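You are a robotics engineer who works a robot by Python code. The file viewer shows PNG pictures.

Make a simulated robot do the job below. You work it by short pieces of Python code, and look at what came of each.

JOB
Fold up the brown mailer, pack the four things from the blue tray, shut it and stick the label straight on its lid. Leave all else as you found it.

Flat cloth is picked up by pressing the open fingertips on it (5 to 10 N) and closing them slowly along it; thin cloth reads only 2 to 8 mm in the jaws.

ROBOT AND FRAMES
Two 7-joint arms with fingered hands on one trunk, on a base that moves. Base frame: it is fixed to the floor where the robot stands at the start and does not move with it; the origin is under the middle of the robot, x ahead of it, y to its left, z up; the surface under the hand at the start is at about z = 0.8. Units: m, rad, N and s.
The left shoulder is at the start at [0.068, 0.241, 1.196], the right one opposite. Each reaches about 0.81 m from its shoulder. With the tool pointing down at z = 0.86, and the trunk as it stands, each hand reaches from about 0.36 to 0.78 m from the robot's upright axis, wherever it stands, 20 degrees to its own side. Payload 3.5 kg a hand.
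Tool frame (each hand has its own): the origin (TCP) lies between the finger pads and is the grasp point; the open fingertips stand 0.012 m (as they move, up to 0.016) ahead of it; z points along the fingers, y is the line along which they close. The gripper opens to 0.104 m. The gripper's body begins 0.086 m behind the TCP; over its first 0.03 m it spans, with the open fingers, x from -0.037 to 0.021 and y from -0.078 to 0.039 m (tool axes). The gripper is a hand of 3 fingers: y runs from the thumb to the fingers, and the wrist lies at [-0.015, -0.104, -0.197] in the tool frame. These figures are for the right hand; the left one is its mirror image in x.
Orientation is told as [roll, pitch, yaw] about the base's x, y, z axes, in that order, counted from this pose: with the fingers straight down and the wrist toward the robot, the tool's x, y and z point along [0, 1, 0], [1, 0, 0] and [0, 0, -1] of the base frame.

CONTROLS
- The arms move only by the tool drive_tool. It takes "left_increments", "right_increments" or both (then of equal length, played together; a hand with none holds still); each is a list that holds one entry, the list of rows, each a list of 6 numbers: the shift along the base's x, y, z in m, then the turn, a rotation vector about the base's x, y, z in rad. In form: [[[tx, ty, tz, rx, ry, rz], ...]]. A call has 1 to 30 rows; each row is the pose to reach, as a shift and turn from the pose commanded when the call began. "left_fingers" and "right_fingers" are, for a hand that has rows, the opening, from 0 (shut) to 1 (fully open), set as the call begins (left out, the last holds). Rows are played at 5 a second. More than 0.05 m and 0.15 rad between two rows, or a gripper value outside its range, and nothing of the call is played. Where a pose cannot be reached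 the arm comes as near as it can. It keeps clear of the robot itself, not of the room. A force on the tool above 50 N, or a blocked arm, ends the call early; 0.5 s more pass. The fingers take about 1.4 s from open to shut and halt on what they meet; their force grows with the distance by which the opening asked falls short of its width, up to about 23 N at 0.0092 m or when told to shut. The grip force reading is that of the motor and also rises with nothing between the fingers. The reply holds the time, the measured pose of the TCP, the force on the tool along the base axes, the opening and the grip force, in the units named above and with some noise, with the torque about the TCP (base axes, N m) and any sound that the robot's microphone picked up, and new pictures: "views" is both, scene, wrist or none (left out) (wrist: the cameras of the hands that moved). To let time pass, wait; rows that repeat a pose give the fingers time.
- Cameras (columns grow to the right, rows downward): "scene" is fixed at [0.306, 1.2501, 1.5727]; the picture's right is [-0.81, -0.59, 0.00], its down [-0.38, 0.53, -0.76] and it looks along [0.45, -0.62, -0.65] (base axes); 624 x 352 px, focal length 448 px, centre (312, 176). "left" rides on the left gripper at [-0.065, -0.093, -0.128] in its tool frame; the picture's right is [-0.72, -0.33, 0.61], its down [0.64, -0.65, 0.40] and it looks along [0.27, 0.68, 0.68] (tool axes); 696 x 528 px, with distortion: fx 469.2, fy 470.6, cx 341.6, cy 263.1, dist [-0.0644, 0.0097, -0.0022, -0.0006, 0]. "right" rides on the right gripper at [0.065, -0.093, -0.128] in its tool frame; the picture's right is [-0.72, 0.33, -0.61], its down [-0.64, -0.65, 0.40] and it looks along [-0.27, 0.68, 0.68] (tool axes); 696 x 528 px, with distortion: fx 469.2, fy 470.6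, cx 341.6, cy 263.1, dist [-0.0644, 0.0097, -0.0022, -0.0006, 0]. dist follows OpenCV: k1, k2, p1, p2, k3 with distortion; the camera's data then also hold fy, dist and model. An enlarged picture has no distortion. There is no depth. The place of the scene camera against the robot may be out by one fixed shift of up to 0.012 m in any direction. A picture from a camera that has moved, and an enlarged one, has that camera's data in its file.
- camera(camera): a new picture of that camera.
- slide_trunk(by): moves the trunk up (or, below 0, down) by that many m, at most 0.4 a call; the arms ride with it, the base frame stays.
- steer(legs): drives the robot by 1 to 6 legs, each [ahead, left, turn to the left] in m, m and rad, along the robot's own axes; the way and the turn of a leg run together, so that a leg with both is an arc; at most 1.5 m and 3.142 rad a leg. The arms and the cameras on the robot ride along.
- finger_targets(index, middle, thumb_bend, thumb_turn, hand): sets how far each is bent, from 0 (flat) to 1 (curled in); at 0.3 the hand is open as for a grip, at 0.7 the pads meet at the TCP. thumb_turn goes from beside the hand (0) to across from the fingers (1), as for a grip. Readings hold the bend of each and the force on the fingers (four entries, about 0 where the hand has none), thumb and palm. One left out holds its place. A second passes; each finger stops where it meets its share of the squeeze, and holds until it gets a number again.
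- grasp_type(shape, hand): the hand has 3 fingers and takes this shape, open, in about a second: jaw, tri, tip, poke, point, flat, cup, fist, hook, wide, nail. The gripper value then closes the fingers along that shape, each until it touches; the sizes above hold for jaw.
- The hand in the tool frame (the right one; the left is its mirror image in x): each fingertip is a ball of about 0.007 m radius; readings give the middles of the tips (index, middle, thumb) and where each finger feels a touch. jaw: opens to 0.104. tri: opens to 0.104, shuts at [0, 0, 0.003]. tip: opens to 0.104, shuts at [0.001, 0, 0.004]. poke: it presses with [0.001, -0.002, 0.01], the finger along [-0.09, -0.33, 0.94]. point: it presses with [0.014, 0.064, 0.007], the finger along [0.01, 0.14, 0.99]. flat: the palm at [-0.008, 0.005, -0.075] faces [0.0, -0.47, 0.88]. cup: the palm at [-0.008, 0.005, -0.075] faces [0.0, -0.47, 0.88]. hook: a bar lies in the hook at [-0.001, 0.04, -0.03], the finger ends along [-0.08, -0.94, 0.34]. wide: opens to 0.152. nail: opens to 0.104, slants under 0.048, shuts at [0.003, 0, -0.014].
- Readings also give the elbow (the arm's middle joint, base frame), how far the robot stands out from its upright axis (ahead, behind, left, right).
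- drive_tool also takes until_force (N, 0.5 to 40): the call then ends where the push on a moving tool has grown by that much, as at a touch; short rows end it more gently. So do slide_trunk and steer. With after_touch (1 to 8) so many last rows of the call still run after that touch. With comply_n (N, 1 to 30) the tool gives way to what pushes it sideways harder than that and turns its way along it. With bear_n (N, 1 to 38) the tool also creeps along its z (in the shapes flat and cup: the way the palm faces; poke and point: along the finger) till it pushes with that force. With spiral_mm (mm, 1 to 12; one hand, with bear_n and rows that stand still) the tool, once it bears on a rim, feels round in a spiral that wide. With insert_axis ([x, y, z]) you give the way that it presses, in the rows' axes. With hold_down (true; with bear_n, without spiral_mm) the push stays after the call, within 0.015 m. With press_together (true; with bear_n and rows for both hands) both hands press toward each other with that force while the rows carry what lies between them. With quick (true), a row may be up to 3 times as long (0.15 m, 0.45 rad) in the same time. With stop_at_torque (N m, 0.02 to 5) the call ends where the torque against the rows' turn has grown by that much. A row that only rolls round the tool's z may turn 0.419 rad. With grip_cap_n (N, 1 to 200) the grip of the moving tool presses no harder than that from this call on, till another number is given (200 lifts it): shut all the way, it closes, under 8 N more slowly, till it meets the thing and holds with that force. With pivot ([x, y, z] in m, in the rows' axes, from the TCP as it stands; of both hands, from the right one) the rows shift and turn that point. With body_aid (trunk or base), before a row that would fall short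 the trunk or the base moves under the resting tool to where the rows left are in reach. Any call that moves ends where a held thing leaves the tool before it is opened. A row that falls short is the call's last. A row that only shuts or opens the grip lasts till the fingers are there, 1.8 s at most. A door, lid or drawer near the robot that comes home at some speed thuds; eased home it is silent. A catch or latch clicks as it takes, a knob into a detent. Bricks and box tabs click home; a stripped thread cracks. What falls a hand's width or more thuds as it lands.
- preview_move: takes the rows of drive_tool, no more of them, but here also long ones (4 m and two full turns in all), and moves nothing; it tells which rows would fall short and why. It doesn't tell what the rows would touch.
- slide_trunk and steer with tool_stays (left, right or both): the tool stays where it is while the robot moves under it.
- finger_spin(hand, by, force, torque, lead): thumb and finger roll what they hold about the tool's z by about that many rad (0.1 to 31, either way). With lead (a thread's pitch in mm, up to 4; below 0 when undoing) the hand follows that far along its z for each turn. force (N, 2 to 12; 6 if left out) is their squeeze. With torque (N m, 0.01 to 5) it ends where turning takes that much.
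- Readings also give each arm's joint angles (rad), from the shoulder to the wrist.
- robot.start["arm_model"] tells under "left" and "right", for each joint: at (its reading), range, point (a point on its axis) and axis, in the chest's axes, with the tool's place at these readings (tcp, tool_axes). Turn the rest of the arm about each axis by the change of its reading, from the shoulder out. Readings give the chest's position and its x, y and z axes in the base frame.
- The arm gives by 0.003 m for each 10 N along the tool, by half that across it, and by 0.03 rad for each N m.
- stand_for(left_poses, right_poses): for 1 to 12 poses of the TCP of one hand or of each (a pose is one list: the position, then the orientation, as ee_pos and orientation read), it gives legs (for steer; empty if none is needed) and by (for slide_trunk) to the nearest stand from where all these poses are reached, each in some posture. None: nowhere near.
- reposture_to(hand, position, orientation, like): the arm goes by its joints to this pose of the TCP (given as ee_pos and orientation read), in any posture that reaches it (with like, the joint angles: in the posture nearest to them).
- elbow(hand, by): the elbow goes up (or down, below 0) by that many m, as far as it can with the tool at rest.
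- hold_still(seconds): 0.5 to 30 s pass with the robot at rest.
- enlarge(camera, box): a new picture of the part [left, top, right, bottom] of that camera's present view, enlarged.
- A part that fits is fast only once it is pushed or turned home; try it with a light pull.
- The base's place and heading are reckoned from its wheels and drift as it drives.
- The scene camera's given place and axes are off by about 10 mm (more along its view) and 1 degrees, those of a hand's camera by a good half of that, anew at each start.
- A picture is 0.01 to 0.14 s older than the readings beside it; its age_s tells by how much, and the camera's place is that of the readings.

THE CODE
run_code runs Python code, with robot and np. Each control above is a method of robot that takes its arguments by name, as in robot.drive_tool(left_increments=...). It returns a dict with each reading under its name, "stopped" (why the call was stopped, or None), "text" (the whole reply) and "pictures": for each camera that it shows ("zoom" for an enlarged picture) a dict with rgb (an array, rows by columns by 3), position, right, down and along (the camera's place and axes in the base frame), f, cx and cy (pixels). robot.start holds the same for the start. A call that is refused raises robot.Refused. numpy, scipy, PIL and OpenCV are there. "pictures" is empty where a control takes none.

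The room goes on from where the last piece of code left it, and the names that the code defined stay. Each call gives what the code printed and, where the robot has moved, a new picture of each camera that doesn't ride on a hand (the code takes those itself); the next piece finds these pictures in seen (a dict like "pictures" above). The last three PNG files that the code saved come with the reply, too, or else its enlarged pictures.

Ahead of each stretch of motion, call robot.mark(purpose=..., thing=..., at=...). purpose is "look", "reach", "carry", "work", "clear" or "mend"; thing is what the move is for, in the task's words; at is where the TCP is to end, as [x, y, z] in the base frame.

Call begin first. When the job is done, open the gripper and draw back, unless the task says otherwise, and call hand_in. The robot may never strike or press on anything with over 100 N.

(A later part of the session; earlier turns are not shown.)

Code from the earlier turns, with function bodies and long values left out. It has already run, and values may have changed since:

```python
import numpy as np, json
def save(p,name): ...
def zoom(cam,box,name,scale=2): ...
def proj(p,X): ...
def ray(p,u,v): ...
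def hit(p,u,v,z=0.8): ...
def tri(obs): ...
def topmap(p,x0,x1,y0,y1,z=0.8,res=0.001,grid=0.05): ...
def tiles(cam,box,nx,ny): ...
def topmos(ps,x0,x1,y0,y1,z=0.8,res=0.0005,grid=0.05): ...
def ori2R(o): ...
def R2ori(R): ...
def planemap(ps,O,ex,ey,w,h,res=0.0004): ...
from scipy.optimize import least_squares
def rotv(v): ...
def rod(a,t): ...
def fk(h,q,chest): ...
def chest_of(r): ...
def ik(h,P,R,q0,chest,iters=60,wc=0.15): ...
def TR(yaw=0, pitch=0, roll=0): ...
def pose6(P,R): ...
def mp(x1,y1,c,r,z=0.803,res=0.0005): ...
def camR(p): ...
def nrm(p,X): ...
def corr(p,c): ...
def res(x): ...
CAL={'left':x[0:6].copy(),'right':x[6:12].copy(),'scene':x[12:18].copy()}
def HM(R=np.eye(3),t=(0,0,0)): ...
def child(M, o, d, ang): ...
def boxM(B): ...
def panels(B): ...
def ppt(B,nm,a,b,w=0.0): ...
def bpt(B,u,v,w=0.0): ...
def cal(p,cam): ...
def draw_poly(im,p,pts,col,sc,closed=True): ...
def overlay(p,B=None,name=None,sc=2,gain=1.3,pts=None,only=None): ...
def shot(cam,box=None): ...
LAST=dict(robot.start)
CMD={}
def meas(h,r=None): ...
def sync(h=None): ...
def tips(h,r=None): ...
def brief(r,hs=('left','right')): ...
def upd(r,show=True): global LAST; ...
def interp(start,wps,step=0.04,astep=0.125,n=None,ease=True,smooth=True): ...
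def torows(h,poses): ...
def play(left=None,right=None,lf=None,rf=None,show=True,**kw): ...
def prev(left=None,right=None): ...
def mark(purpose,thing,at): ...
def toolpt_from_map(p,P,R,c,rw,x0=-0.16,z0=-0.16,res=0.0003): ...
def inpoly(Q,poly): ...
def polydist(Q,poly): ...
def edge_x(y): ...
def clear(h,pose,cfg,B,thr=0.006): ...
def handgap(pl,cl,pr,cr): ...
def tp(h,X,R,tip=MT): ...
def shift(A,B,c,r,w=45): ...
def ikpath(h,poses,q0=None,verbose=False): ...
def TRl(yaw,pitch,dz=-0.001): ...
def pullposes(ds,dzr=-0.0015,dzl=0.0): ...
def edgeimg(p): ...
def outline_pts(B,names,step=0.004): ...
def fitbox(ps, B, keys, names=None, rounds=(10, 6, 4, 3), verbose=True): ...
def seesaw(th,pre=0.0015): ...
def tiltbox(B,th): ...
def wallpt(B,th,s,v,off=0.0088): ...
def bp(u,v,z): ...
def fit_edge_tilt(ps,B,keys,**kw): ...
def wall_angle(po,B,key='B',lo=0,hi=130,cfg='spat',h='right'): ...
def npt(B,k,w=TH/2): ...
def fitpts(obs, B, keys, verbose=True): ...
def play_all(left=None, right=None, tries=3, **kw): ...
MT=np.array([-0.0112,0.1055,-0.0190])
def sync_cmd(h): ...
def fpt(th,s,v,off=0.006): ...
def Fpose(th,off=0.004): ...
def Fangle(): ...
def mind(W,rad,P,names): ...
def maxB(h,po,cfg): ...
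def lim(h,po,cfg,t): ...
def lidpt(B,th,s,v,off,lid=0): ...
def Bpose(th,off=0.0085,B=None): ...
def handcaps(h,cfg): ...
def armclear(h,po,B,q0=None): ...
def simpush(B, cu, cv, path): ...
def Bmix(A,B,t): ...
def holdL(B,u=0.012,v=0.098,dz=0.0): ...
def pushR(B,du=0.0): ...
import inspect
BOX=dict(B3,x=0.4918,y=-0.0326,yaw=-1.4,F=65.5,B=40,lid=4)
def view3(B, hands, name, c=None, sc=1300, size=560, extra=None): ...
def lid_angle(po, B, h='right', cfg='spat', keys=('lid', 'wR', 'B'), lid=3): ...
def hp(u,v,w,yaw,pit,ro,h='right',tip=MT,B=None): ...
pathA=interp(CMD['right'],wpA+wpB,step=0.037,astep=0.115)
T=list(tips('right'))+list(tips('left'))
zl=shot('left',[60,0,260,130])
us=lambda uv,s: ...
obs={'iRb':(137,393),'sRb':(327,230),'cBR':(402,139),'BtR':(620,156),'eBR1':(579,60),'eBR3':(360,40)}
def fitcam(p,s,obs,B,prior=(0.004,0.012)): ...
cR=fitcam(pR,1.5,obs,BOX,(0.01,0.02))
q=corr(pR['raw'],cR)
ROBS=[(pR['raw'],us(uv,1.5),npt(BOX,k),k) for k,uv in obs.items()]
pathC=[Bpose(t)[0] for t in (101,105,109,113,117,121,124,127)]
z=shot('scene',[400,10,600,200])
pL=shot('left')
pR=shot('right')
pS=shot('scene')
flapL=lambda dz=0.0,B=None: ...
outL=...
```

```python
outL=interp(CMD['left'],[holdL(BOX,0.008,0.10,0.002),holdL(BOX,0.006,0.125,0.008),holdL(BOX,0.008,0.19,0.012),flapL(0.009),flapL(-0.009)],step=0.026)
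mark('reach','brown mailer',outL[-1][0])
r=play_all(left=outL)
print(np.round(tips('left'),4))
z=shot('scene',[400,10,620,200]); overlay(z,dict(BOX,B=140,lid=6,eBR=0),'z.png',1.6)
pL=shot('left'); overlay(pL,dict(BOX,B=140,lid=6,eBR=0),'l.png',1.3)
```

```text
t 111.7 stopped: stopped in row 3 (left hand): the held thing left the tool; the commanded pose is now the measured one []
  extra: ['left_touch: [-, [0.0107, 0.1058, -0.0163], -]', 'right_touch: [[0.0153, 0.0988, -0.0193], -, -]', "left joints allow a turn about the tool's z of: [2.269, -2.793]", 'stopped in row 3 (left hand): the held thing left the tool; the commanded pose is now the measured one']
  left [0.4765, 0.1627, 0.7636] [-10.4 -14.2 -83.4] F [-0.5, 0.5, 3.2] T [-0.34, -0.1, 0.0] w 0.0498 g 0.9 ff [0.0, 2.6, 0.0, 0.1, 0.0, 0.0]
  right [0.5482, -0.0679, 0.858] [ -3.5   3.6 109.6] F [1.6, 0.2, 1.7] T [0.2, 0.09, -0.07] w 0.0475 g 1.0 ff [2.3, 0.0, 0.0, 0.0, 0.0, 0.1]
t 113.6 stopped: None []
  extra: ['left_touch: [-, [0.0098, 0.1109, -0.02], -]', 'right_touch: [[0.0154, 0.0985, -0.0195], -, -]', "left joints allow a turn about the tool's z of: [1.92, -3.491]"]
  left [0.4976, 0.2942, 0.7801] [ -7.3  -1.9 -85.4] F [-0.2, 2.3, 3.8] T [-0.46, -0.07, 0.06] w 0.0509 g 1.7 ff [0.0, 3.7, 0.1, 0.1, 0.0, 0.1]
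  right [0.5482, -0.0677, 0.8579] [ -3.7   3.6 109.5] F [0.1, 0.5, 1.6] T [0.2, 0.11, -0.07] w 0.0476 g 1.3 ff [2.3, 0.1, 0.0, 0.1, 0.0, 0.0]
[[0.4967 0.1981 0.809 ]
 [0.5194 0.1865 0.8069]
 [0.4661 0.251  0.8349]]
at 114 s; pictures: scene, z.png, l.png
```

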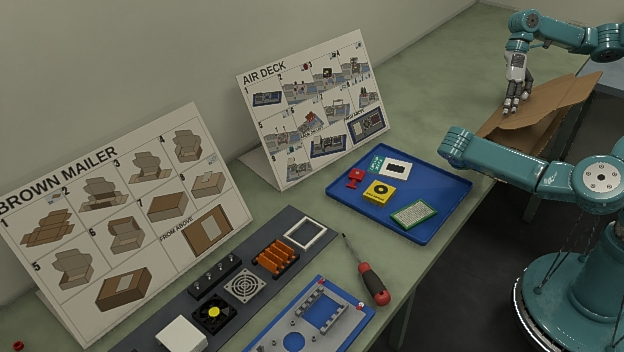

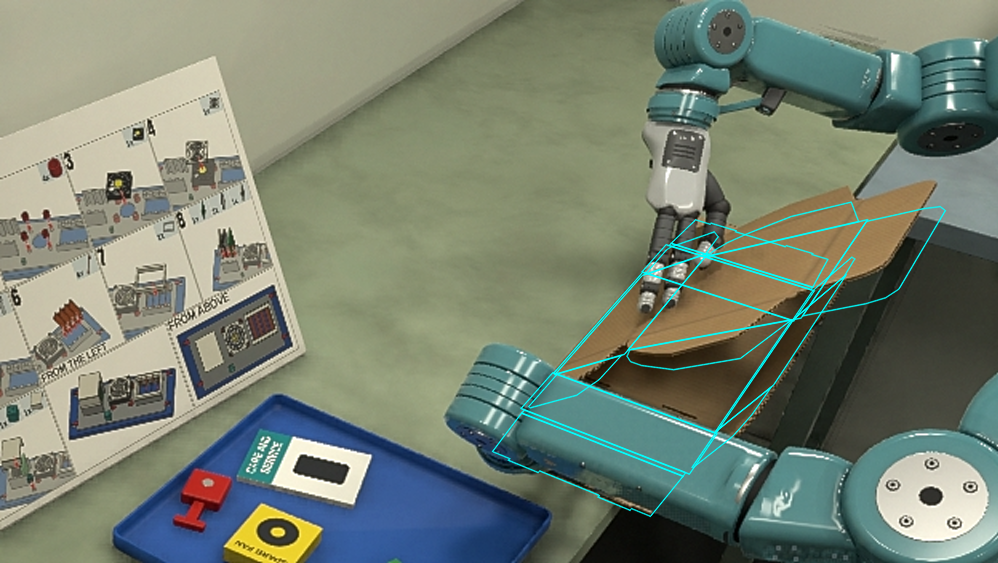

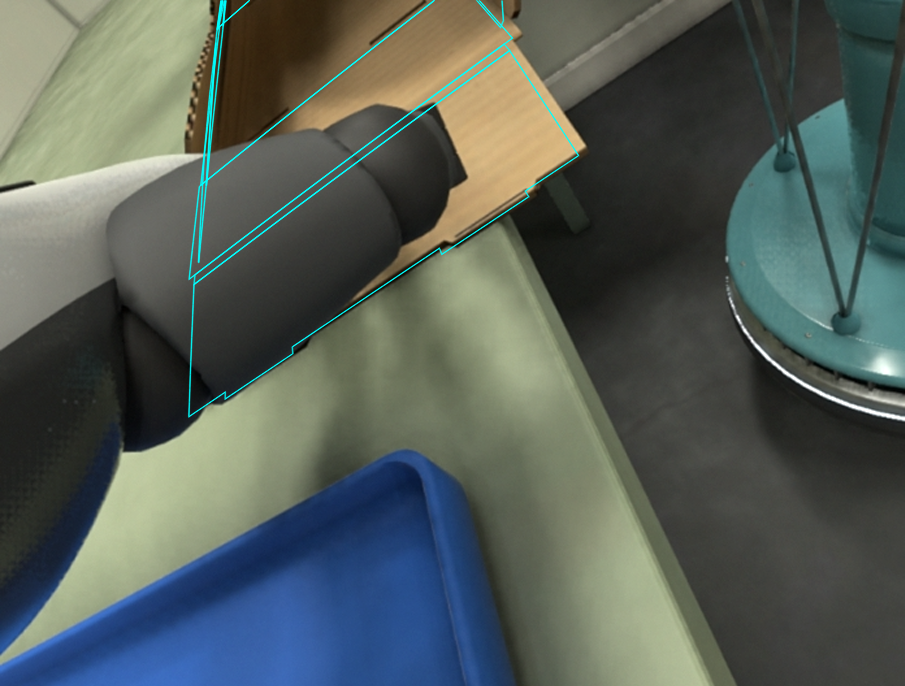

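```python
planB=[(90,0.110,0.02,127,14,-17,0),(96,0.110,0.052,127,13,-16,0),(105,0.108,0.068,126,11,-15,0),(115,0.105,0.070,124,8,-13,0),(127,0.1015,0.066,119,2,-9.2,2),(141,0.098,0.049,111.5,-4.4,-3.7,5),(155,0.094,0.03,104,-10,0,3),(160,0.092,0.025,102,-11,0,1),(168,0.09,0.02,100,-12,0,-11),(178,0.088,0.02,98,-14,0,-26)]
rows=[Bpose(t,0.007)[0] for t in (145,150,155,160,164,168)]
mark('work','brown mailer',rows[-1][0])
r=play_all(right=rows,left=[flapL(-0.013),flapL(-0.017)])
print(np.round(tips('right'),4))
z=shot('scene',[420,30,624,200]); overlay(z,dict(BOX,B=166,lid=-9,eBR=0),'z.png',1.6)
pL=shot('left'); overlay(pL,dict(BOX,B=166,lid=-9,eBR=0),'l.png',1.3)
pR=shot('right'); overlay(pR,None,'r.png',1.3)
```

```text
t 115.4 stopped: None []
  extra: ['left_touch: [[-0.0095, 0.0968, -0.0185], [0.0098, 0.1107, -0.0208], -]', 'right_touch: [[0.0101, 0.105, -0.0296], [-0.0098, 0.1102, -0.019], -]', "left joints allow a turn about the tool's z of: [1.92, -5.236]", "right joints allow a turn about the tool's z of: [2.269, -2.443]"]
  left [0.4999, 0.2922, 0.7765] [ -7.   -3.5 -84.9] F [3.1, -1.6, 13.8] T [-1.32, -0.13, 0.26] w 0.0516 g 6.6 ff [3.8, 9.5, 0.1, 0.0, 0.0, 0.0]
  right [0.5182, -0.0973, 0.8411] [-0.6  7.8 97.2] F [3.3, 7.5, 17.0] T [1.78, 0.3, -0.49] w 0.0539 g 7.8 ff [9.1, 7.2, 0.0, 0.0, 0.1, 0.1]
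[[ 0.4965  0.0072  0.8591]
 [ 0.5175  0.0145  0.85  ]
 [ 0.4778 -0.0566  0.8756]]
at 117 s; pictures: scene, z.png, l.png, r.png
```

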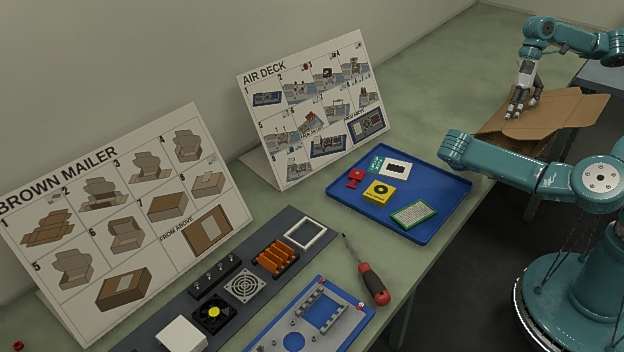

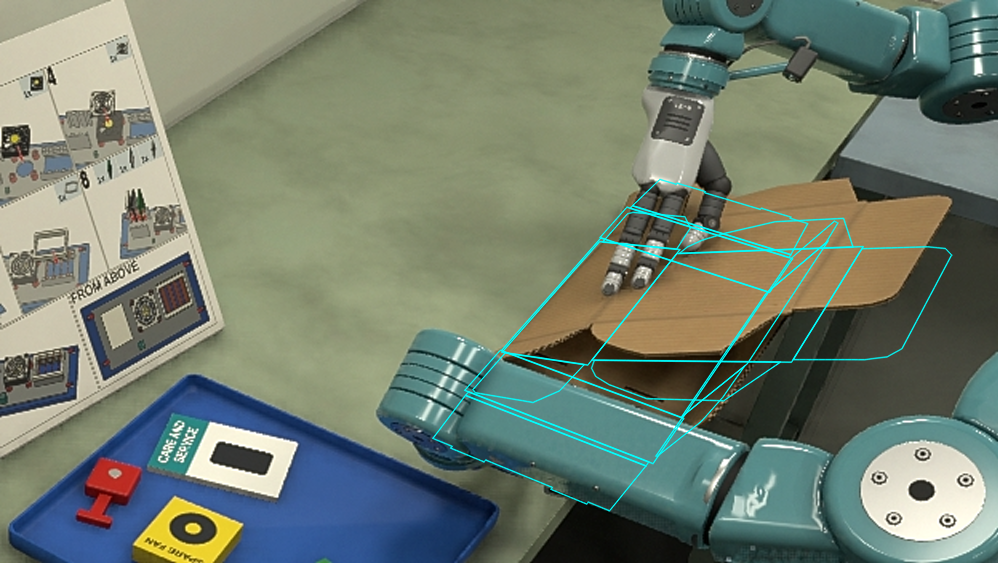

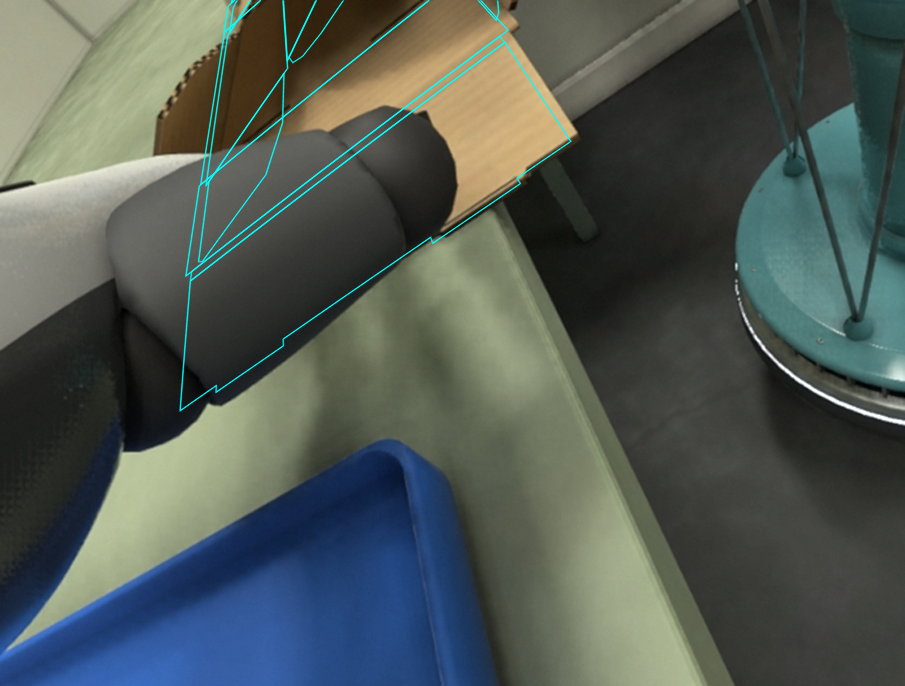

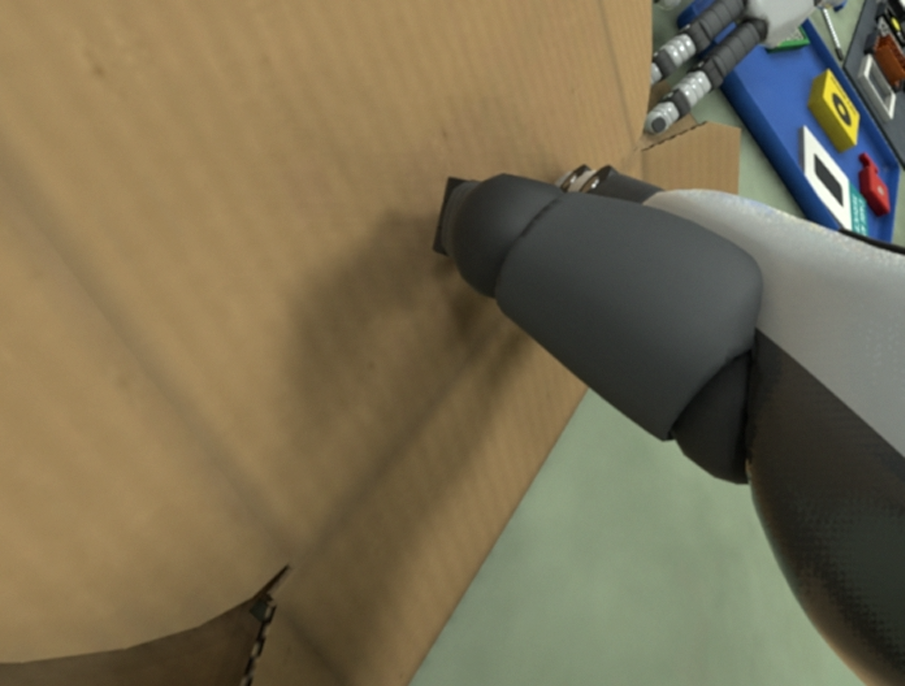

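```python
planB=[(90,0.110,0.02,127,14,-17,0),(97,0.110,0.01,127,13,-17,0),(105,0.108,0.02,126,11,-15,0),(115,0.105,0.028,124,8,-13,0),(127,0.1015,0.03,119,2,-9.2,0),(141,0.098,0.03,111.5,-4.4,-3.7,0),(155,0.094,0.025,104,-10,0,0),(168,0.09,0.02,100,-12,0,-11)]
wp=[Bpose(t,0.008)[0] for t in (150,138,124,110,98)]+[hp(0.101,-0.045,0.111,128,14,-18),hp(0.103,-0.09,0.110,126,14,-18),hp(0.112,-0.125,0.109,117,15,-18),hp(0.132,-0.133,0.104,104,16,-15),hp(0.153,-0.137,0.088,96,16,-11),hp(0.166,-0.16,0.066,90,15,-7),hp(0.155,-0.215,0.058,87,12,-2),hp(0.09,-0.235,0.06,84,8,4)]
rows=interp(CMD['right'],wp,step=0.028,astep=0.11)
print(len(rows),ikpath('right',rows)); prev(right=rows)
mark('clear','brown mailer',rows[-1][0])
r=play_all(right=rows)
pS=shot('scene'); pL=shot('left'); pR=shot('right')
Bx=dict(BOX,B=58,lid=0)
z=shot('scene',[400,10,620,200]); overlay(z,Bx,'z.png',1.6); overlay(pL,Bx,'l.png',1.3); overlay(pR,Bx,'r.png',1.5)
```

```text
25 ('err 0.0001 margin 0.34 elbow z 0.991', array([ 0.85,  0.93, -0.79,  1.17,  1.93, -1.37, -1.49]))
every row is in reach
right fingertips at the last pose, as now bent (base frame): [[0.559, -0.273, 0.876], [0.581, -0.267, 0.867], [0.526, -0.332, 0.879]]
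t 125.3 stopped: None []
  extra: ['left_touch: [[-0.01, 0.0969, -0.0209], [0.0105, 0.1121, -0.0226], -]', "right joints allow a turn about the tool's z of: [2.793, -1.571]"]
  left [0.4988, 0.2927, 0.7752] [ -7.3  -3.4 -85.3] F [-0.6, 1.6, 9.1] T [-0.95, -0.17, 0.1] w 0.0512 g 4.3 ff [0.6, 7.7, 0.1, 0.0, 0.1, 0.0]
  right [0.5541, -0.3704, 0.8311] [ 4.  -8.6 82.2] F [-0.4, 0.5, -0.5] T [0.0, 0.0, 0.01] w 0.0463 g 0.1 ff [0.0, 0.1, 0.0, 0.1, 0.0, 0.0]
at 125 s; pictures: scene, z.png, l.png, r.png
```

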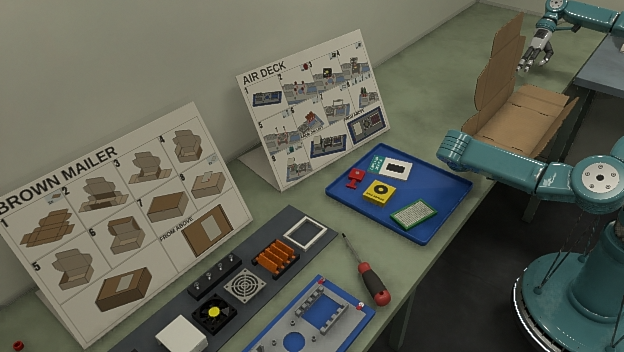

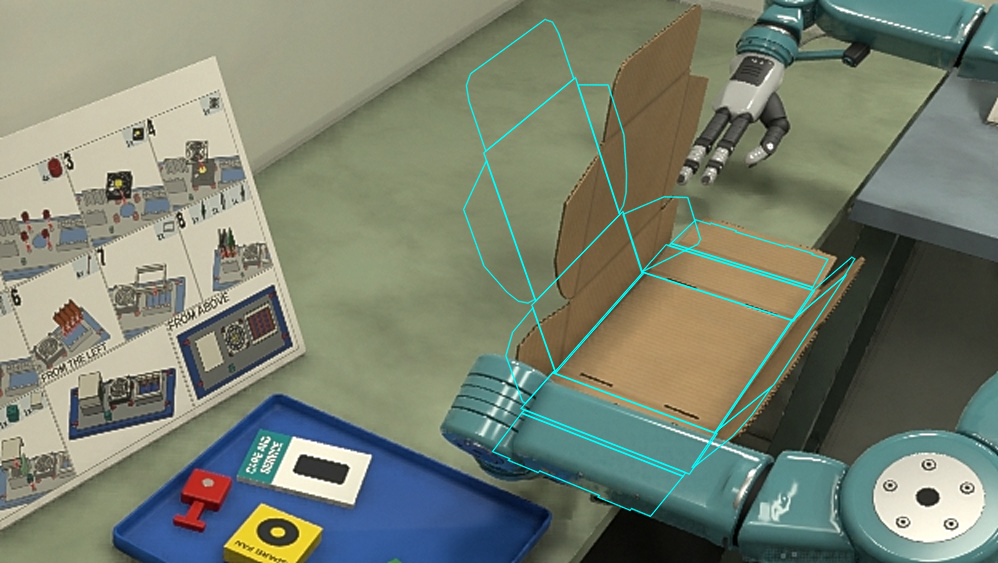

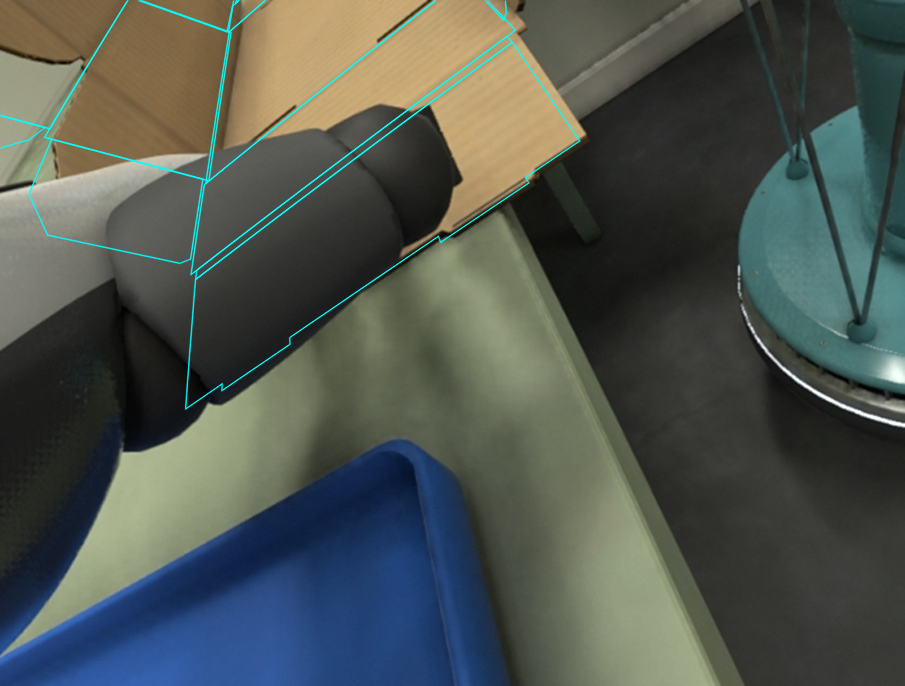

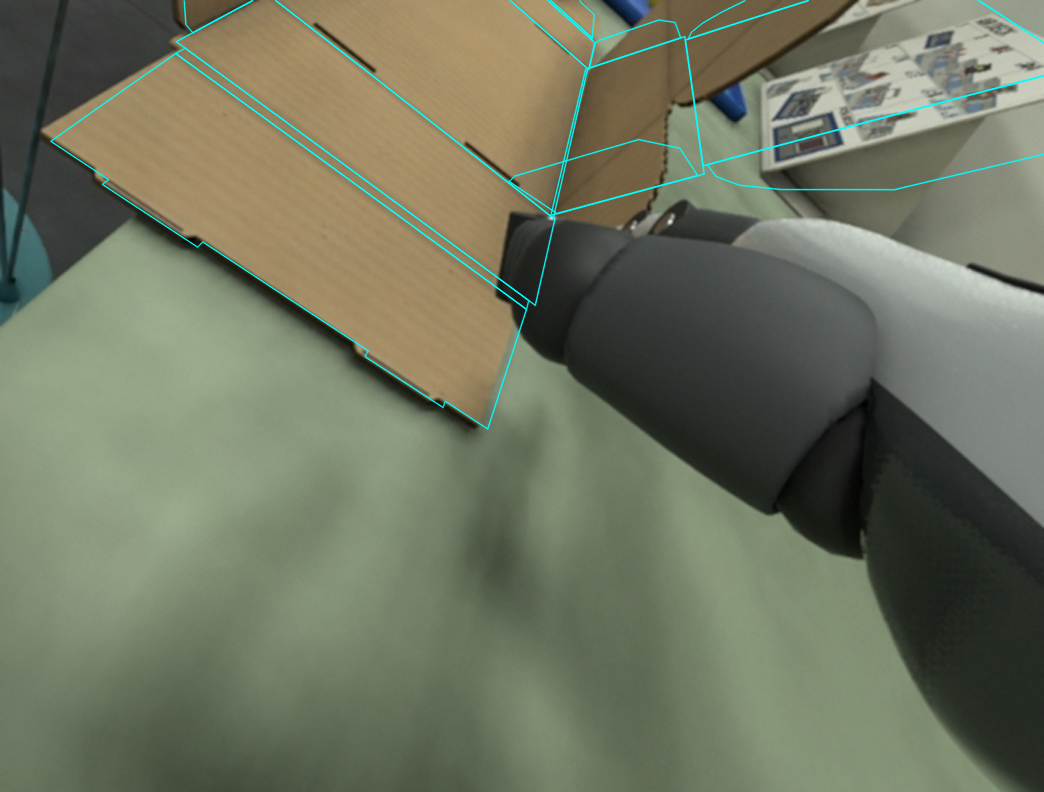

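```python
Bx=dict(BOX,B=88,lid=0,eBR=5,x=BOX['x']-0.002)
Bx=fitbox([z],Bx,['x','y','yaw','B','lid','F'])
overlay(z,Bx,'z.png',1.9); overlay(pL,Bx,'l.png',1.3)
zr=shot('right',[300,0,560,200]); overlay(zr,Bx,'r.png',1.5)
```

```text
{'x': 0.4938, 'y': -0.0445, 'yaw': -3.7439, 'B': 84.5892, 'lid': 1.7205, 'F': 51.2455} n [125] med 0.56
at 125 s; pictures: z.png, l.png, r.png
```

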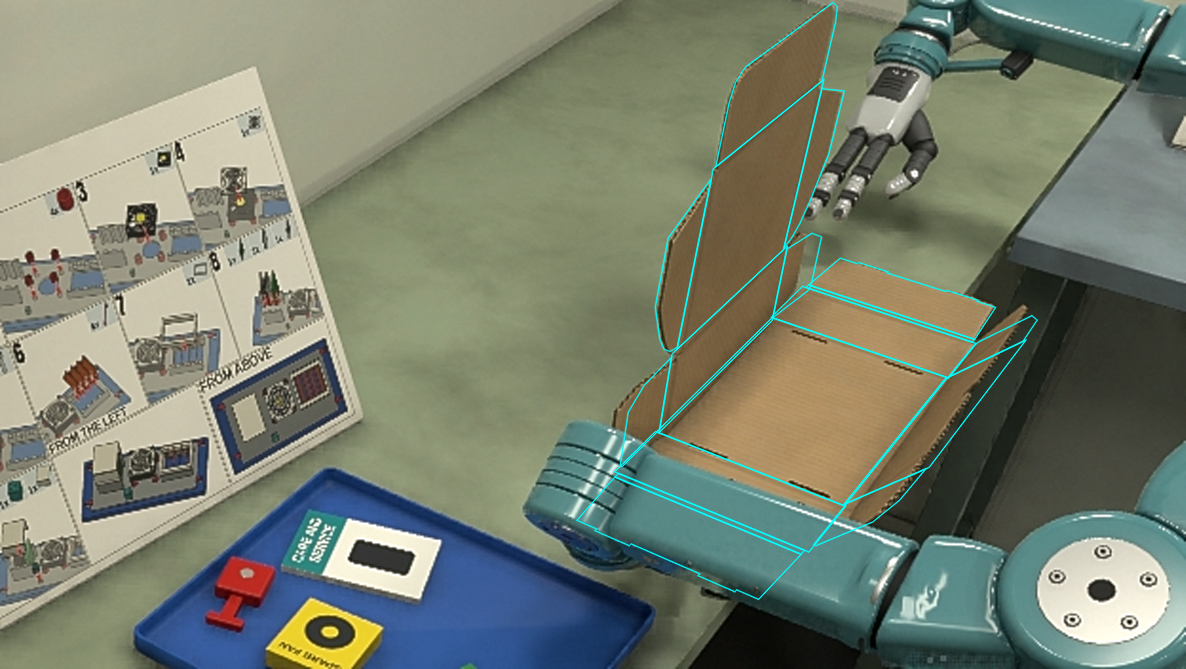

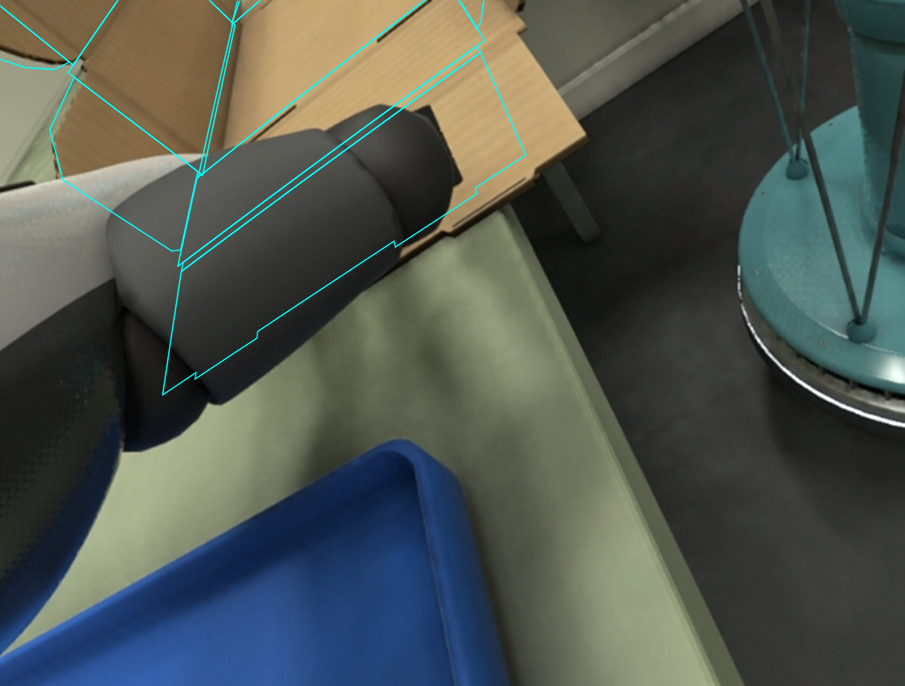

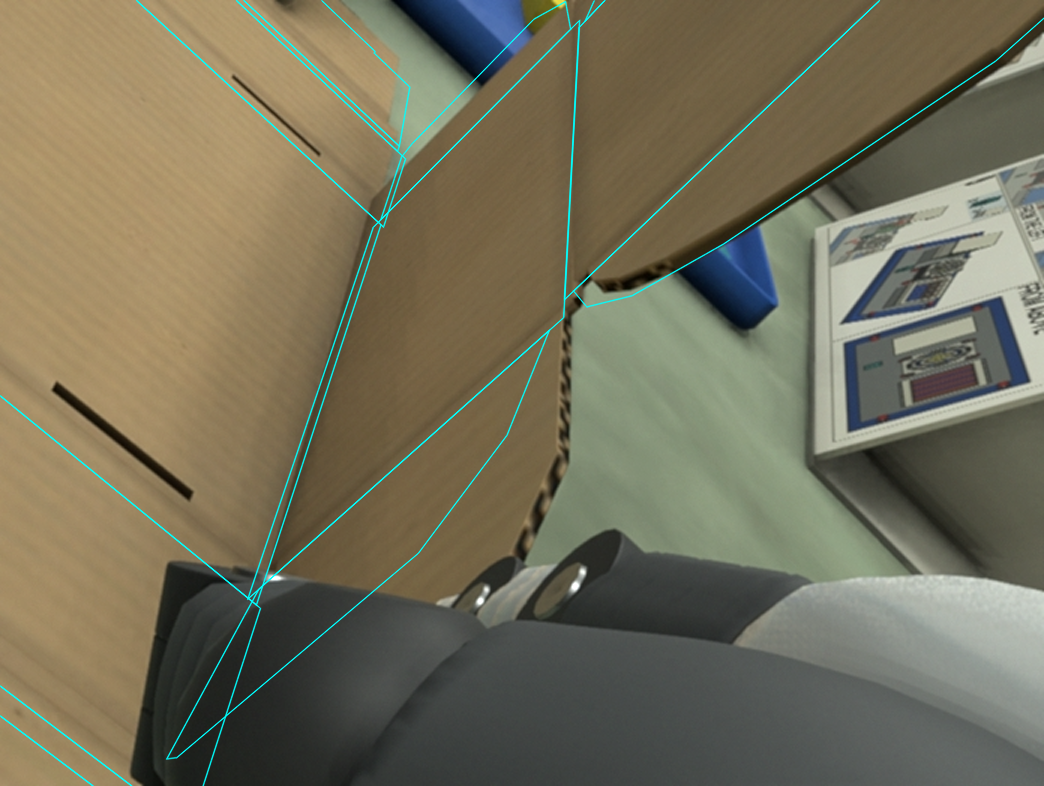

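```python
obsS={'sFR':(903,366),'sBR':(810,336),'sBL':(710,451),'sFL':(810,489),'iRf':(993,306),'iRb':(838,260),'lidL':(715,167),'wR1':(843,91),'BtL':(672,356)}
obsL={'sFL':(402,21),'sLf':(524,27),'iLf':(586,136),'BtL':(80,72)}
Bx=fitpts([(z,1.9,obsS),(pL,1.3,obsL)],dict(BOX,B=86,lid=1,eBR=-15),['x','y','yaw','B','lid'])
Bx['F']=62
z1=shot('scene',[520,60,610,150]); overlay(z1,Bx,'z.png',1.6)
z2=shot('scene',[480,110,590,200]); overlay(z2,Bx,'l.png',1.6)
overlay(pR,Bx,'r.png',1.5)
```

```text
{'x': 0.488, 'y': -0.0407, 'yaw': -2.3639, 'B': 81.0566, 'lid': 5.6242}
  res {'sFR': 1.9, 'sBR': 0.7, 'sBL': 0.4, 'sFL': 3.6, 'iRf': 1.5, 'iRb': 1.0, 'lidL': 5.0, 'wR1': 3.8, 'BtL': 3.8, 'sLf': 5.2, 'iLf': 5.4}
at 125 s; pictures: z.png, l.png, r.png
```

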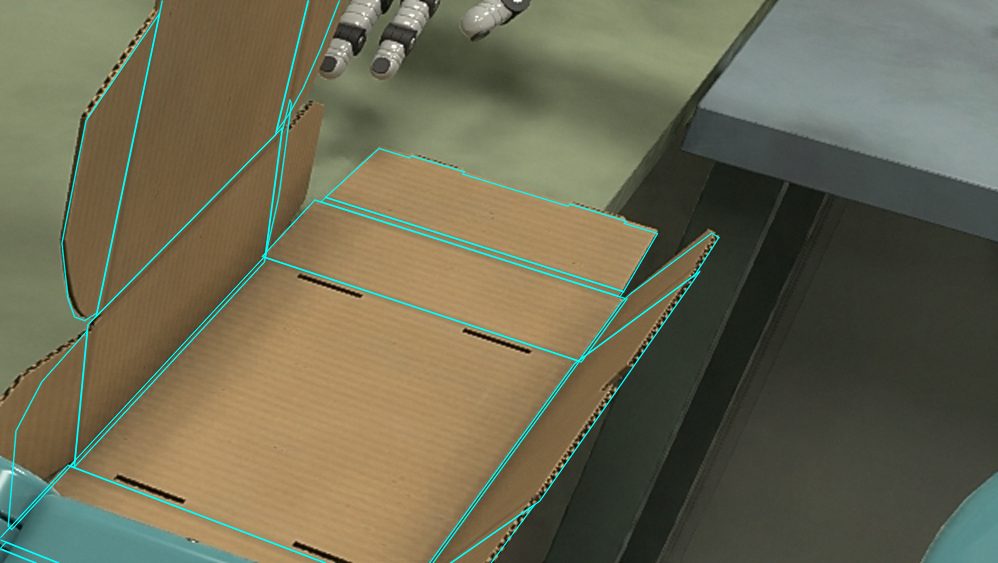

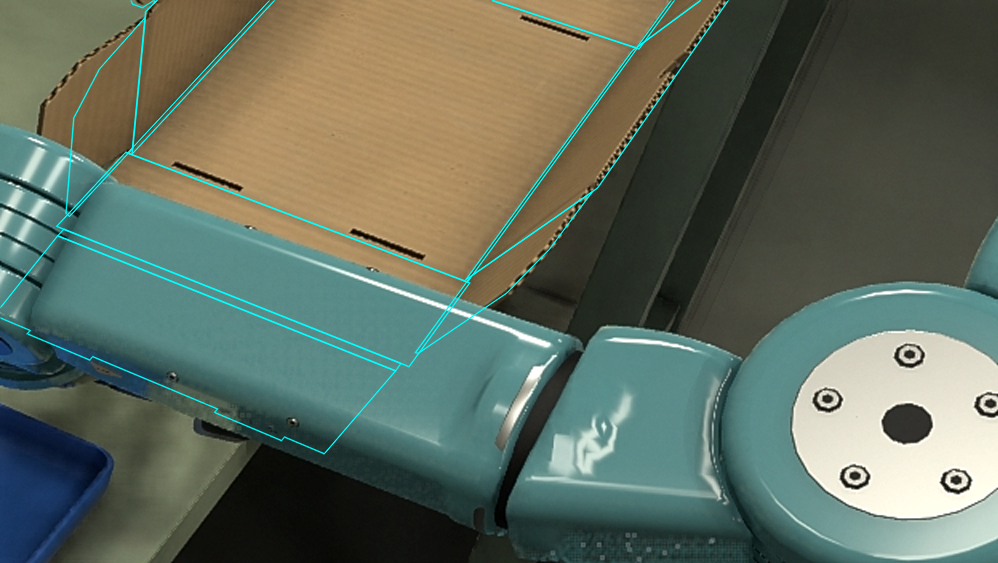

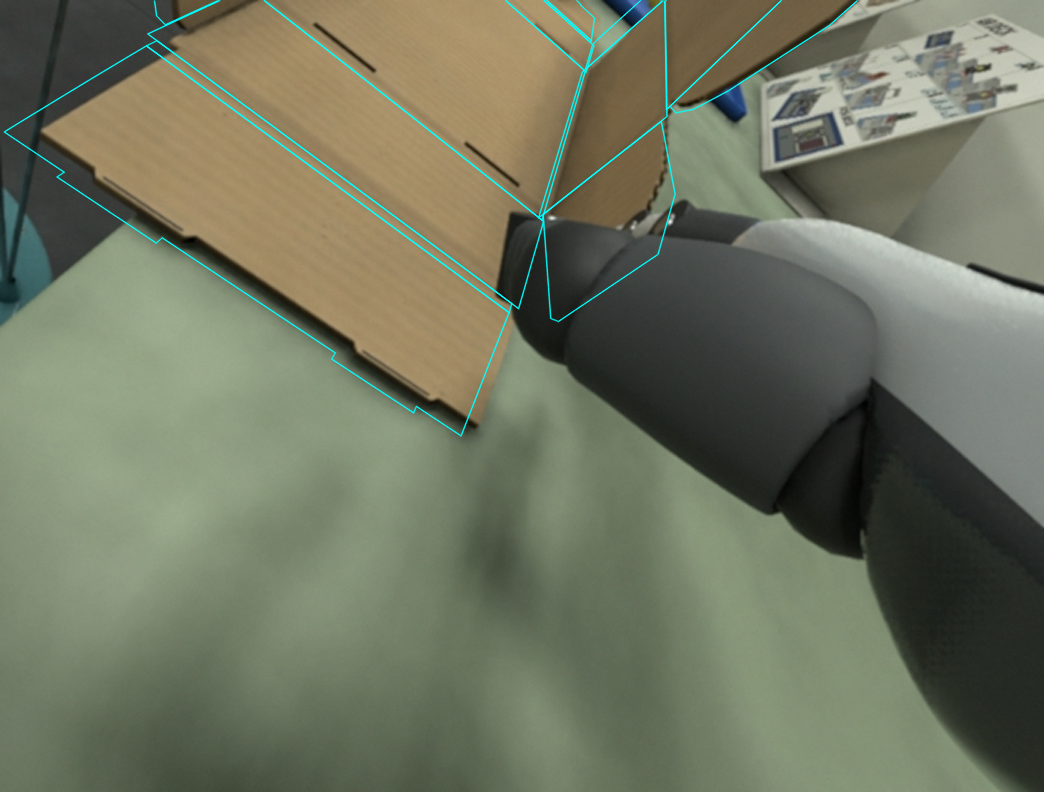

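```python
obsR={'iRf':(43,131),'iRb':(478,425),'sRf':(172,40),'sFR':(345,47),'sBR':(492,164),'cBR':(553,216),'cBL':(589,68),'BtR':(668,111)}
obsL={'sFL':(402,21),'sLf':(524,27),'iLf':(586,136),'BtL':(80,72),'cBL':(228,150)}
obsL.pop('cBL')
obsS={'sFR':(497,341),'sBR':(330,286),'sBL':(151,489),'iRf':(657,231),'iRb':(380,148),'BtL':(93,322),'FtR':(697,268),'cBR':(265,257),'cFR':(580,360)}
obsS.pop('FtR')
obsS2={'sFL':(388,244),'sBL':(208,176),'sFR':(555,28)}
def joint(x):
    Bq=dict(BOX,x=BOX['x']+x[0]*1e-3,y=BOX['y']+x[1]*1e-3,yaw=BOX['yaw']+x[2],B=82+x[3]); cR=x[4:10]*1e-3; cS=CAL['scene']+x[10:16]*1e-3; o=[]
    def add(p,s,d,w=1):
        for k,uv in d.items():
            a,zz=proj(p,npt(Bq,k)); o.extend(w*(a-us(uv,s))*zz/p['f']*1000)
    add(pL,1.3,obsL); add(corr(pR['raw'],cR),1.5,obsR); add(corr(z1['raw'],cS),1.6,obsS,0.7); add(corr(z2['raw'],cS),1.6,obsS2,0.7)
    for raw,uv,X,k in ROBS[:3]:
        p=corr(raw,cR); a,zz=proj(p,X); o.extend(0.7*(a-uv)*zz/p['f']*1000)
    return np.r_[o,x[4:7]/6,x[7:10]/10,x[10:13]/5,x[13:16]/4]
so=least_squares(joint,np.zeros(16),loss='soft_l1',f_scale=1.5); x=so.x; print(np.round(x,1)); print(np.round(np.linalg.norm(so.fun[:-12].reshape(-1,2),axis=1),1))
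Bq=dict(BOX,x=BOX['x']+x[0]*1e-3,y=BOX['y']+x[1]*1e-3,yaw=BOX['yaw']+x[2],B=82+x[3],lid=2,eBR=-3,eBL=-17,F=62)
overlay(corr(pR['raw'],x[4:10]*1e-3),Bq,'r.png',1.4); overlay(pL,Bq,'l.png',1.3); overlay(corr(z['raw'],CAL['scene']+x[10:16]*1e-3),Bq,'z.png',1.6)
```

```text
[ -7.1  -1.   -1.1   1.2  -5.5  -5.2  -7.2 -17.2  -2.8  11.4  -0.7   2.9  -1.1  -0.9   0.7   0.6]
[0.8 1.  0.3 2.4 0.9 0.4 0.8 0.4 0.6 1.  1.6 0.4 0.4 0.5 0.2 0.8 0.5 1.1 0.8 0.6 0.1 0.2 0.4 1.4 0.3 1.1]
at 125 s; pictures: r.png, l.png, z.png
```

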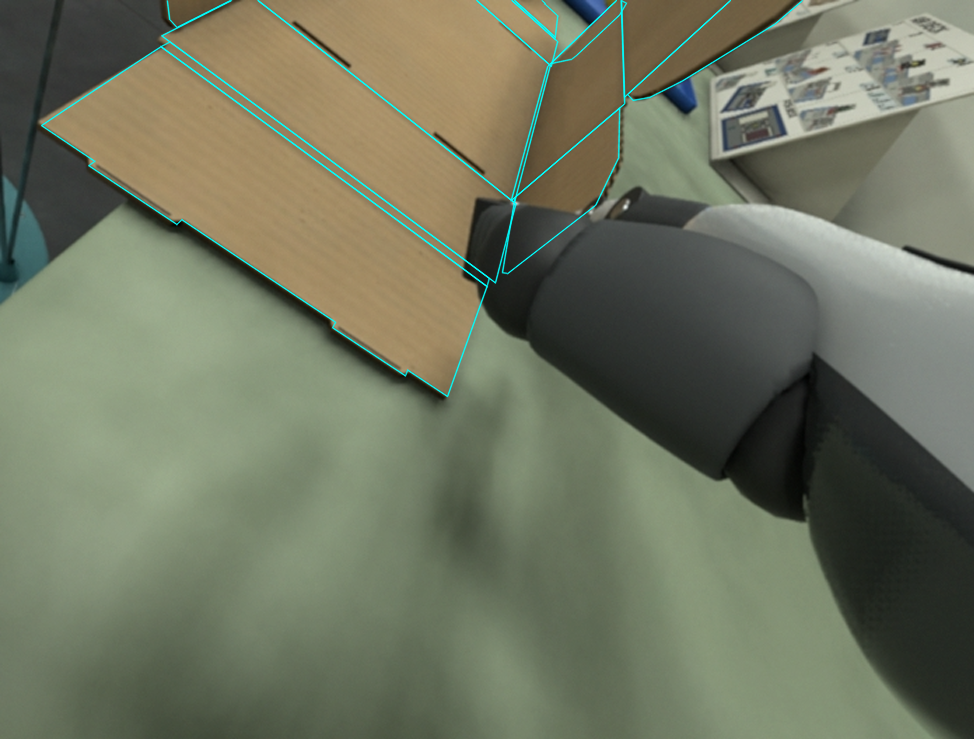

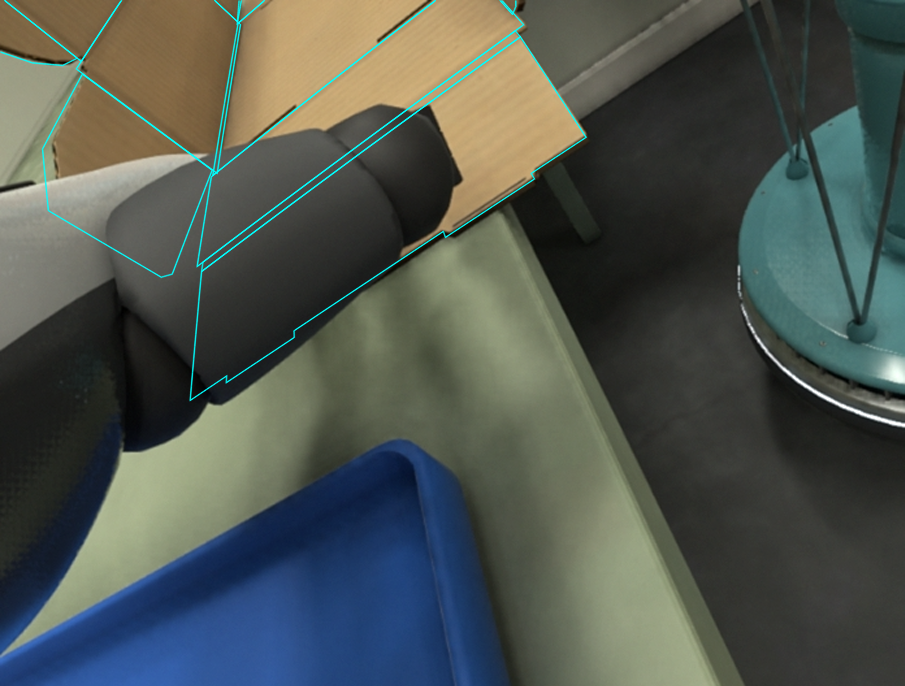

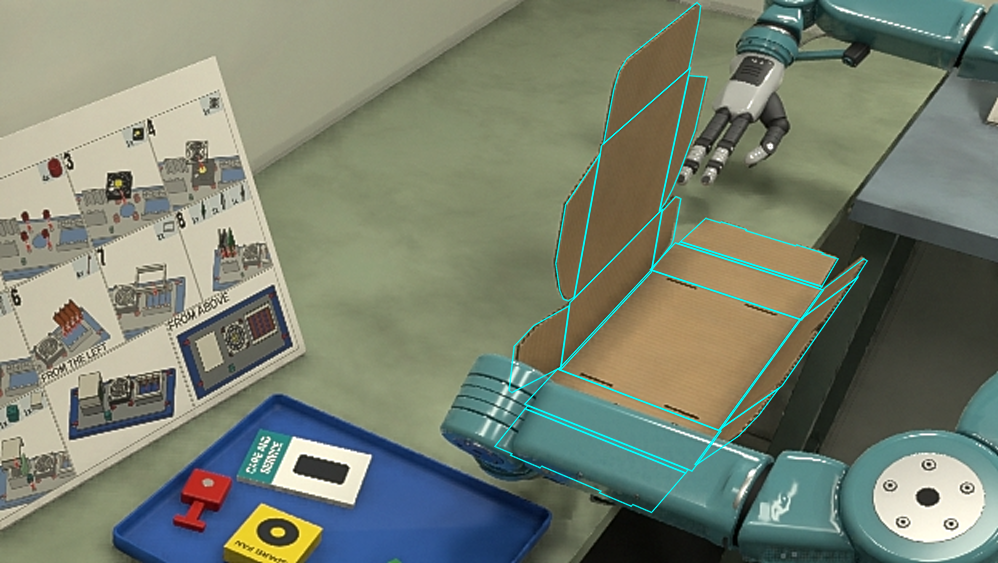

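```python
CAL['right']=x[4:10]*1e-3; CAL['scene']=CAL['scene']+x[10:16]*1e-3
BOX=dict(Bq,eBL=-13); print(BOX)
for c in [(0.045,0.045,0.0085,-88,0,-8),(0.052,0.045,0.0085,-90,-4,-8),(0.055,0.04,0.0085,-92,-6,-10),(0.055,0.04,0.0085,-94,-8,-12)]:
    po=hp(*c,h='left'); print(c,ikpath('left',[po]*3)[0],'idx w',np.round((po[0]+po[1]@[-0.0116,0.0961,-0.0249])[2]-0.801,4))
    for F in (130,140,150): print('   ',F,clear('left',po,'spat',dict(BOX,F=F),0.012))
planF=[(55,0.060,62,22,-0.04),(70,0.060,60,21,-0.04),(90,0.060,58,17,-0.04),(110,0.059,56,8,-0.04),(130,0.058,54,-3,-0.04),(145,0.057,52,-10,-0.04),(175,0.057,52,-10,-0.04)]
def Fp(th,off=0.0085):
    a=np.array(planF); s,yaw,pit,v=[np.interp(th,a[:,0],a[:,i]) for i in (1,2,3,4)]
    return tp('right',fpt(th,s,v,off),TR(yaw+BOX['yaw'],pit),MT)
q=LAST['right_joint angles']
for th in (58,70,90,110,130,145):
    po=Fp(th); q,e,m,pts=ik('right',po[0],po[1],q,chest_of(LAST),iters=60)
    print(th,'e%.3f m%.2f'%(e,m),np.round(q,2),clear('right',po,'spat',dict(BOX,F=th),0.008),handgap(hp(0.055,0.04,0.0085,-92,-6,-10,h='left'),'spat',po,'spat'))
```

```text
{'x': np.float64(0.4846747534222141), 'y': np.float64(-0.03355034285390688), 'yaw': np.float64(-2.475096865143848), 'z': 0.801, 'tilt': 0, 'F': 62, 'B': np.float64(83.21061625468906), 'lid': 2, 'flap': 0, 'wL': 0, 'wR': 0, 'eFL': 0, 'eFR': 0, 'eBL': -13, 'eBR': -3, 'sL': 0, 'sR': 0, 'iL': 0, 'iR': 0}
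(0.045, 0.045, 0.0085, -88, 0, -8) err 0.0000 margin 0.58 elbow z 0.984 idx w 0.0175
    130 ['base/middle2+ 1', 'eFL/thumb2+ 12', 'wL/flange+ 8', 'TABLE/middle2 4']
    140 ['base/middle2+ 1', 'F/thumb2+ 2', 'eFL/thumb2+ 1', 'wL/flange+ 8', 'TABLE/middle2 4']
    150 ['base/middle2+ 1', 'F/thumb2- -2', 'eFL/thumb2- 0', 'wL/flange+ 8', 'TABLE/middle2 4']
(0.052, 0.045, 0.0085, -90, -4, -8) err 0.0000 margin 0.53 elbow z 0.993 idx w 0.0181
    130 ['base/middle2+ 1', 'B/palm+ 9', 'eBL/palm+ 9', 'lid/palm+ 11', 'wL/flange+ -8', 'TABLE/middle2 4']
    140 ['base/middle2+ 1', 'F/thumb2+ 11', 'B/palm+ 9', 'eBL/palm+ 9', 'lid/palm+ 11', 'wL/flange+ -8', 'TABLE/middle2 4']
    150 ['base/middle2+ 1', 'F/thumb2- 9', 'B/palm+ 9', 'eFL/thumb2- 11', 'eBL/palm+ 9', 'lid/palm+ 11', 'wL/flange+ -8', 'TABLE/middle2 4']
(0.055, 0.04, 0.0085, -92, -6, -10) err 0.0000 margin 0.49 elbow z 1.001 idx w 0.0192
    130 ['base/middle2+ 1', 'B/palm+ 2', 'eBL/palm+ 3', 'lid/palm+ 1', 'wL/flange+ -24', 'TABLE/middle2 4']
    140 ['base/middle2+ 1', 'B/palm+ 2', 'eBL/palm+ 3', 'lid/palm+ 1', 'wL/flange+ -24', 'TABLE/middle2 4']
    150 ['base/middle2+ 1', 'B/palm+ 2', 'eBL/palm+ 3', 'lid/palm+ 1', 'wL/flange+ -24', 'TABLE/middle2 4']
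(0.055, 0.04, 0.0085, -94, -8, -12) err 0.0000 margin 0.44 elbow z 1.009 idx w 0.0202
    130 ['base/middle2+ 1', 'B/palm+ -1', 'eBL/palm+ 2', 'lid/palm+ -5', 'wL/flange+ -34', 'TABLE/middle2 4']
    140 ['base/middle2+ 1', 'B/palm+ -1', 'eBL/palm+ 2', 'lid/palm+ -5', 'wL/flange+ -34', 'TABLE/middle2 4']
    150 ['base/middle2+ 1', 'B/palm+ -1', 'eBL/palm+ 2', 'lid/palm+ -5', 'wL/flange+ -34', 'TABLE/middle2 4']
58 e0.000 m0.16 [-0.6   0.59 -0.23  2.35  0.98 -0.64 -0.88] ['F/middle2- -0'] (np.float64(0.167), 'index2', 'middle2')
70 e0.000 m0.13 [-0.58  0.58 -0.23  2.39  0.89 -0.67 -0.77] ['F/middle2- -0'] (np.float64(0.16), 'index2', 'middle2')
90 e0.000 m0.06 [-0.5   0.53 -0.22  2.45  0.74 -0.84 -0.59] ['F/middle2- 0'] (np.float64(0.146), 'index2', 'middle2')
110 e0.004 m0.00 [-0.33  0.48 -0.28  2.51  0.56 -1.17 -0.36] ['F/middle2- 0'] (np.float64(0.13), 'index2', 'middle2')
130 e0.004 m0.00 [-0.03  0.5  -0.47  2.51  0.47 -1.5  -0.09] ['F/middle2- 1'] (np.float64(0.115), 'index2', 'middle2')
145 e0.000 m0.04 [ 0.24  0.59 -0.69  2.47  0.51 -1.61  0.17] ['F/middle2- 1'] (np.float64(0.105), 'index2', 'middle2')
at 125 s; pictures: none, as the robot has not moved
```

```python
planF=[(55,0.060,68,22,0.03),(70,0.060,68,21,0.03),(90,0.060,68,17,0.03),(110,0.059,68,7,0.03),(130,0.058,66,-5,0.03),(145,0.057,64,-14,0.03),(175,0.057,64,-14,0.03)]
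q=LAST['right_joint angles']
for th in (58,70,90,110,130,145):
    po=Fp(th); q,e,m,pts=ik('right',po[0],po[1],q,chest_of(LAST),iters=60)
    print(th,'e%.3f m%.2f'%(e,m),np.round(q,2),clear('right',po,'spat',dict(BOX,F=th),0.012),handgap(meas('left'),'spat',po,'spat'))
wp=[hp(-0.02,-0.245,0.06,78,14,2),hp(-0.125,-0.215,0.055,72,20,0),hp(-0.142,-0.11,0.05,69,22,0),hp(-0.135,0.0,0.048,68,22,0),Fp(62)]
rowsA=interp(CMD['right'],wp,step=0.04)
rowsB=[Fp(t) for t in (70,80,90,100,110,120,129,137,144,150,156,161)]
for po in rowsA: 
    c=clear('right',po,'spat',BOX,0.01)
    if c: print(np.round(po[0],3),c)
print(len(rowsA)); prev(right=rowsA+rowsB)
```

```text
58 e0.000 m0.21 [-0.37  0.49 -0.45  2.31  0.79 -0.77 -0.75] ['F/middle2- -0'] (np.float64(0.228), 'index2', 'middle2')
70 e0.000 m0.19 [-0.32  0.5  -0.45  2.33  0.77 -0.82 -0.69] ['F/middle2- -0'] (np.float64(0.225), 'index2', 'middle2')
90 e0.000 m0.15 [-0.22  0.48 -0.46  2.36  0.71 -0.98 -0.56] ['F/middle2- 0'] (np.float64(0.218), 'index2', 'middle2')
110 e0.000 m0.12 [-0.    0.45 -0.53  2.39  0.6  -1.29 -0.35] ['F/middle2- 0'] (np.float64(0.21), 'index2', 'middle2')
130 e0.000 m0.15 [ 0.32  0.47 -0.75  2.36  0.58 -1.55 -0.05] ['F/middle2- 1'] (np.float64(0.2), 'middle2', 'middle2')
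145 e0.000 m0.23 [ 0.67  0.51 -1.04  2.29  0.69 -1.61  0.25] ['F/middle2- 1'] (np.float64(0.194), 'middle2', 'middle2')
[ 0.322 -0.077  0.794] ['F/middle2- -0']
15
every row is in reach
right fingertips at the last pose, as now bent (base frame): [[0.435, -0.001, 0.835], [0.46, -0.003, 0.829], [0.392, -0.031, 0.867]]
at 125 s; pictures: scene
```

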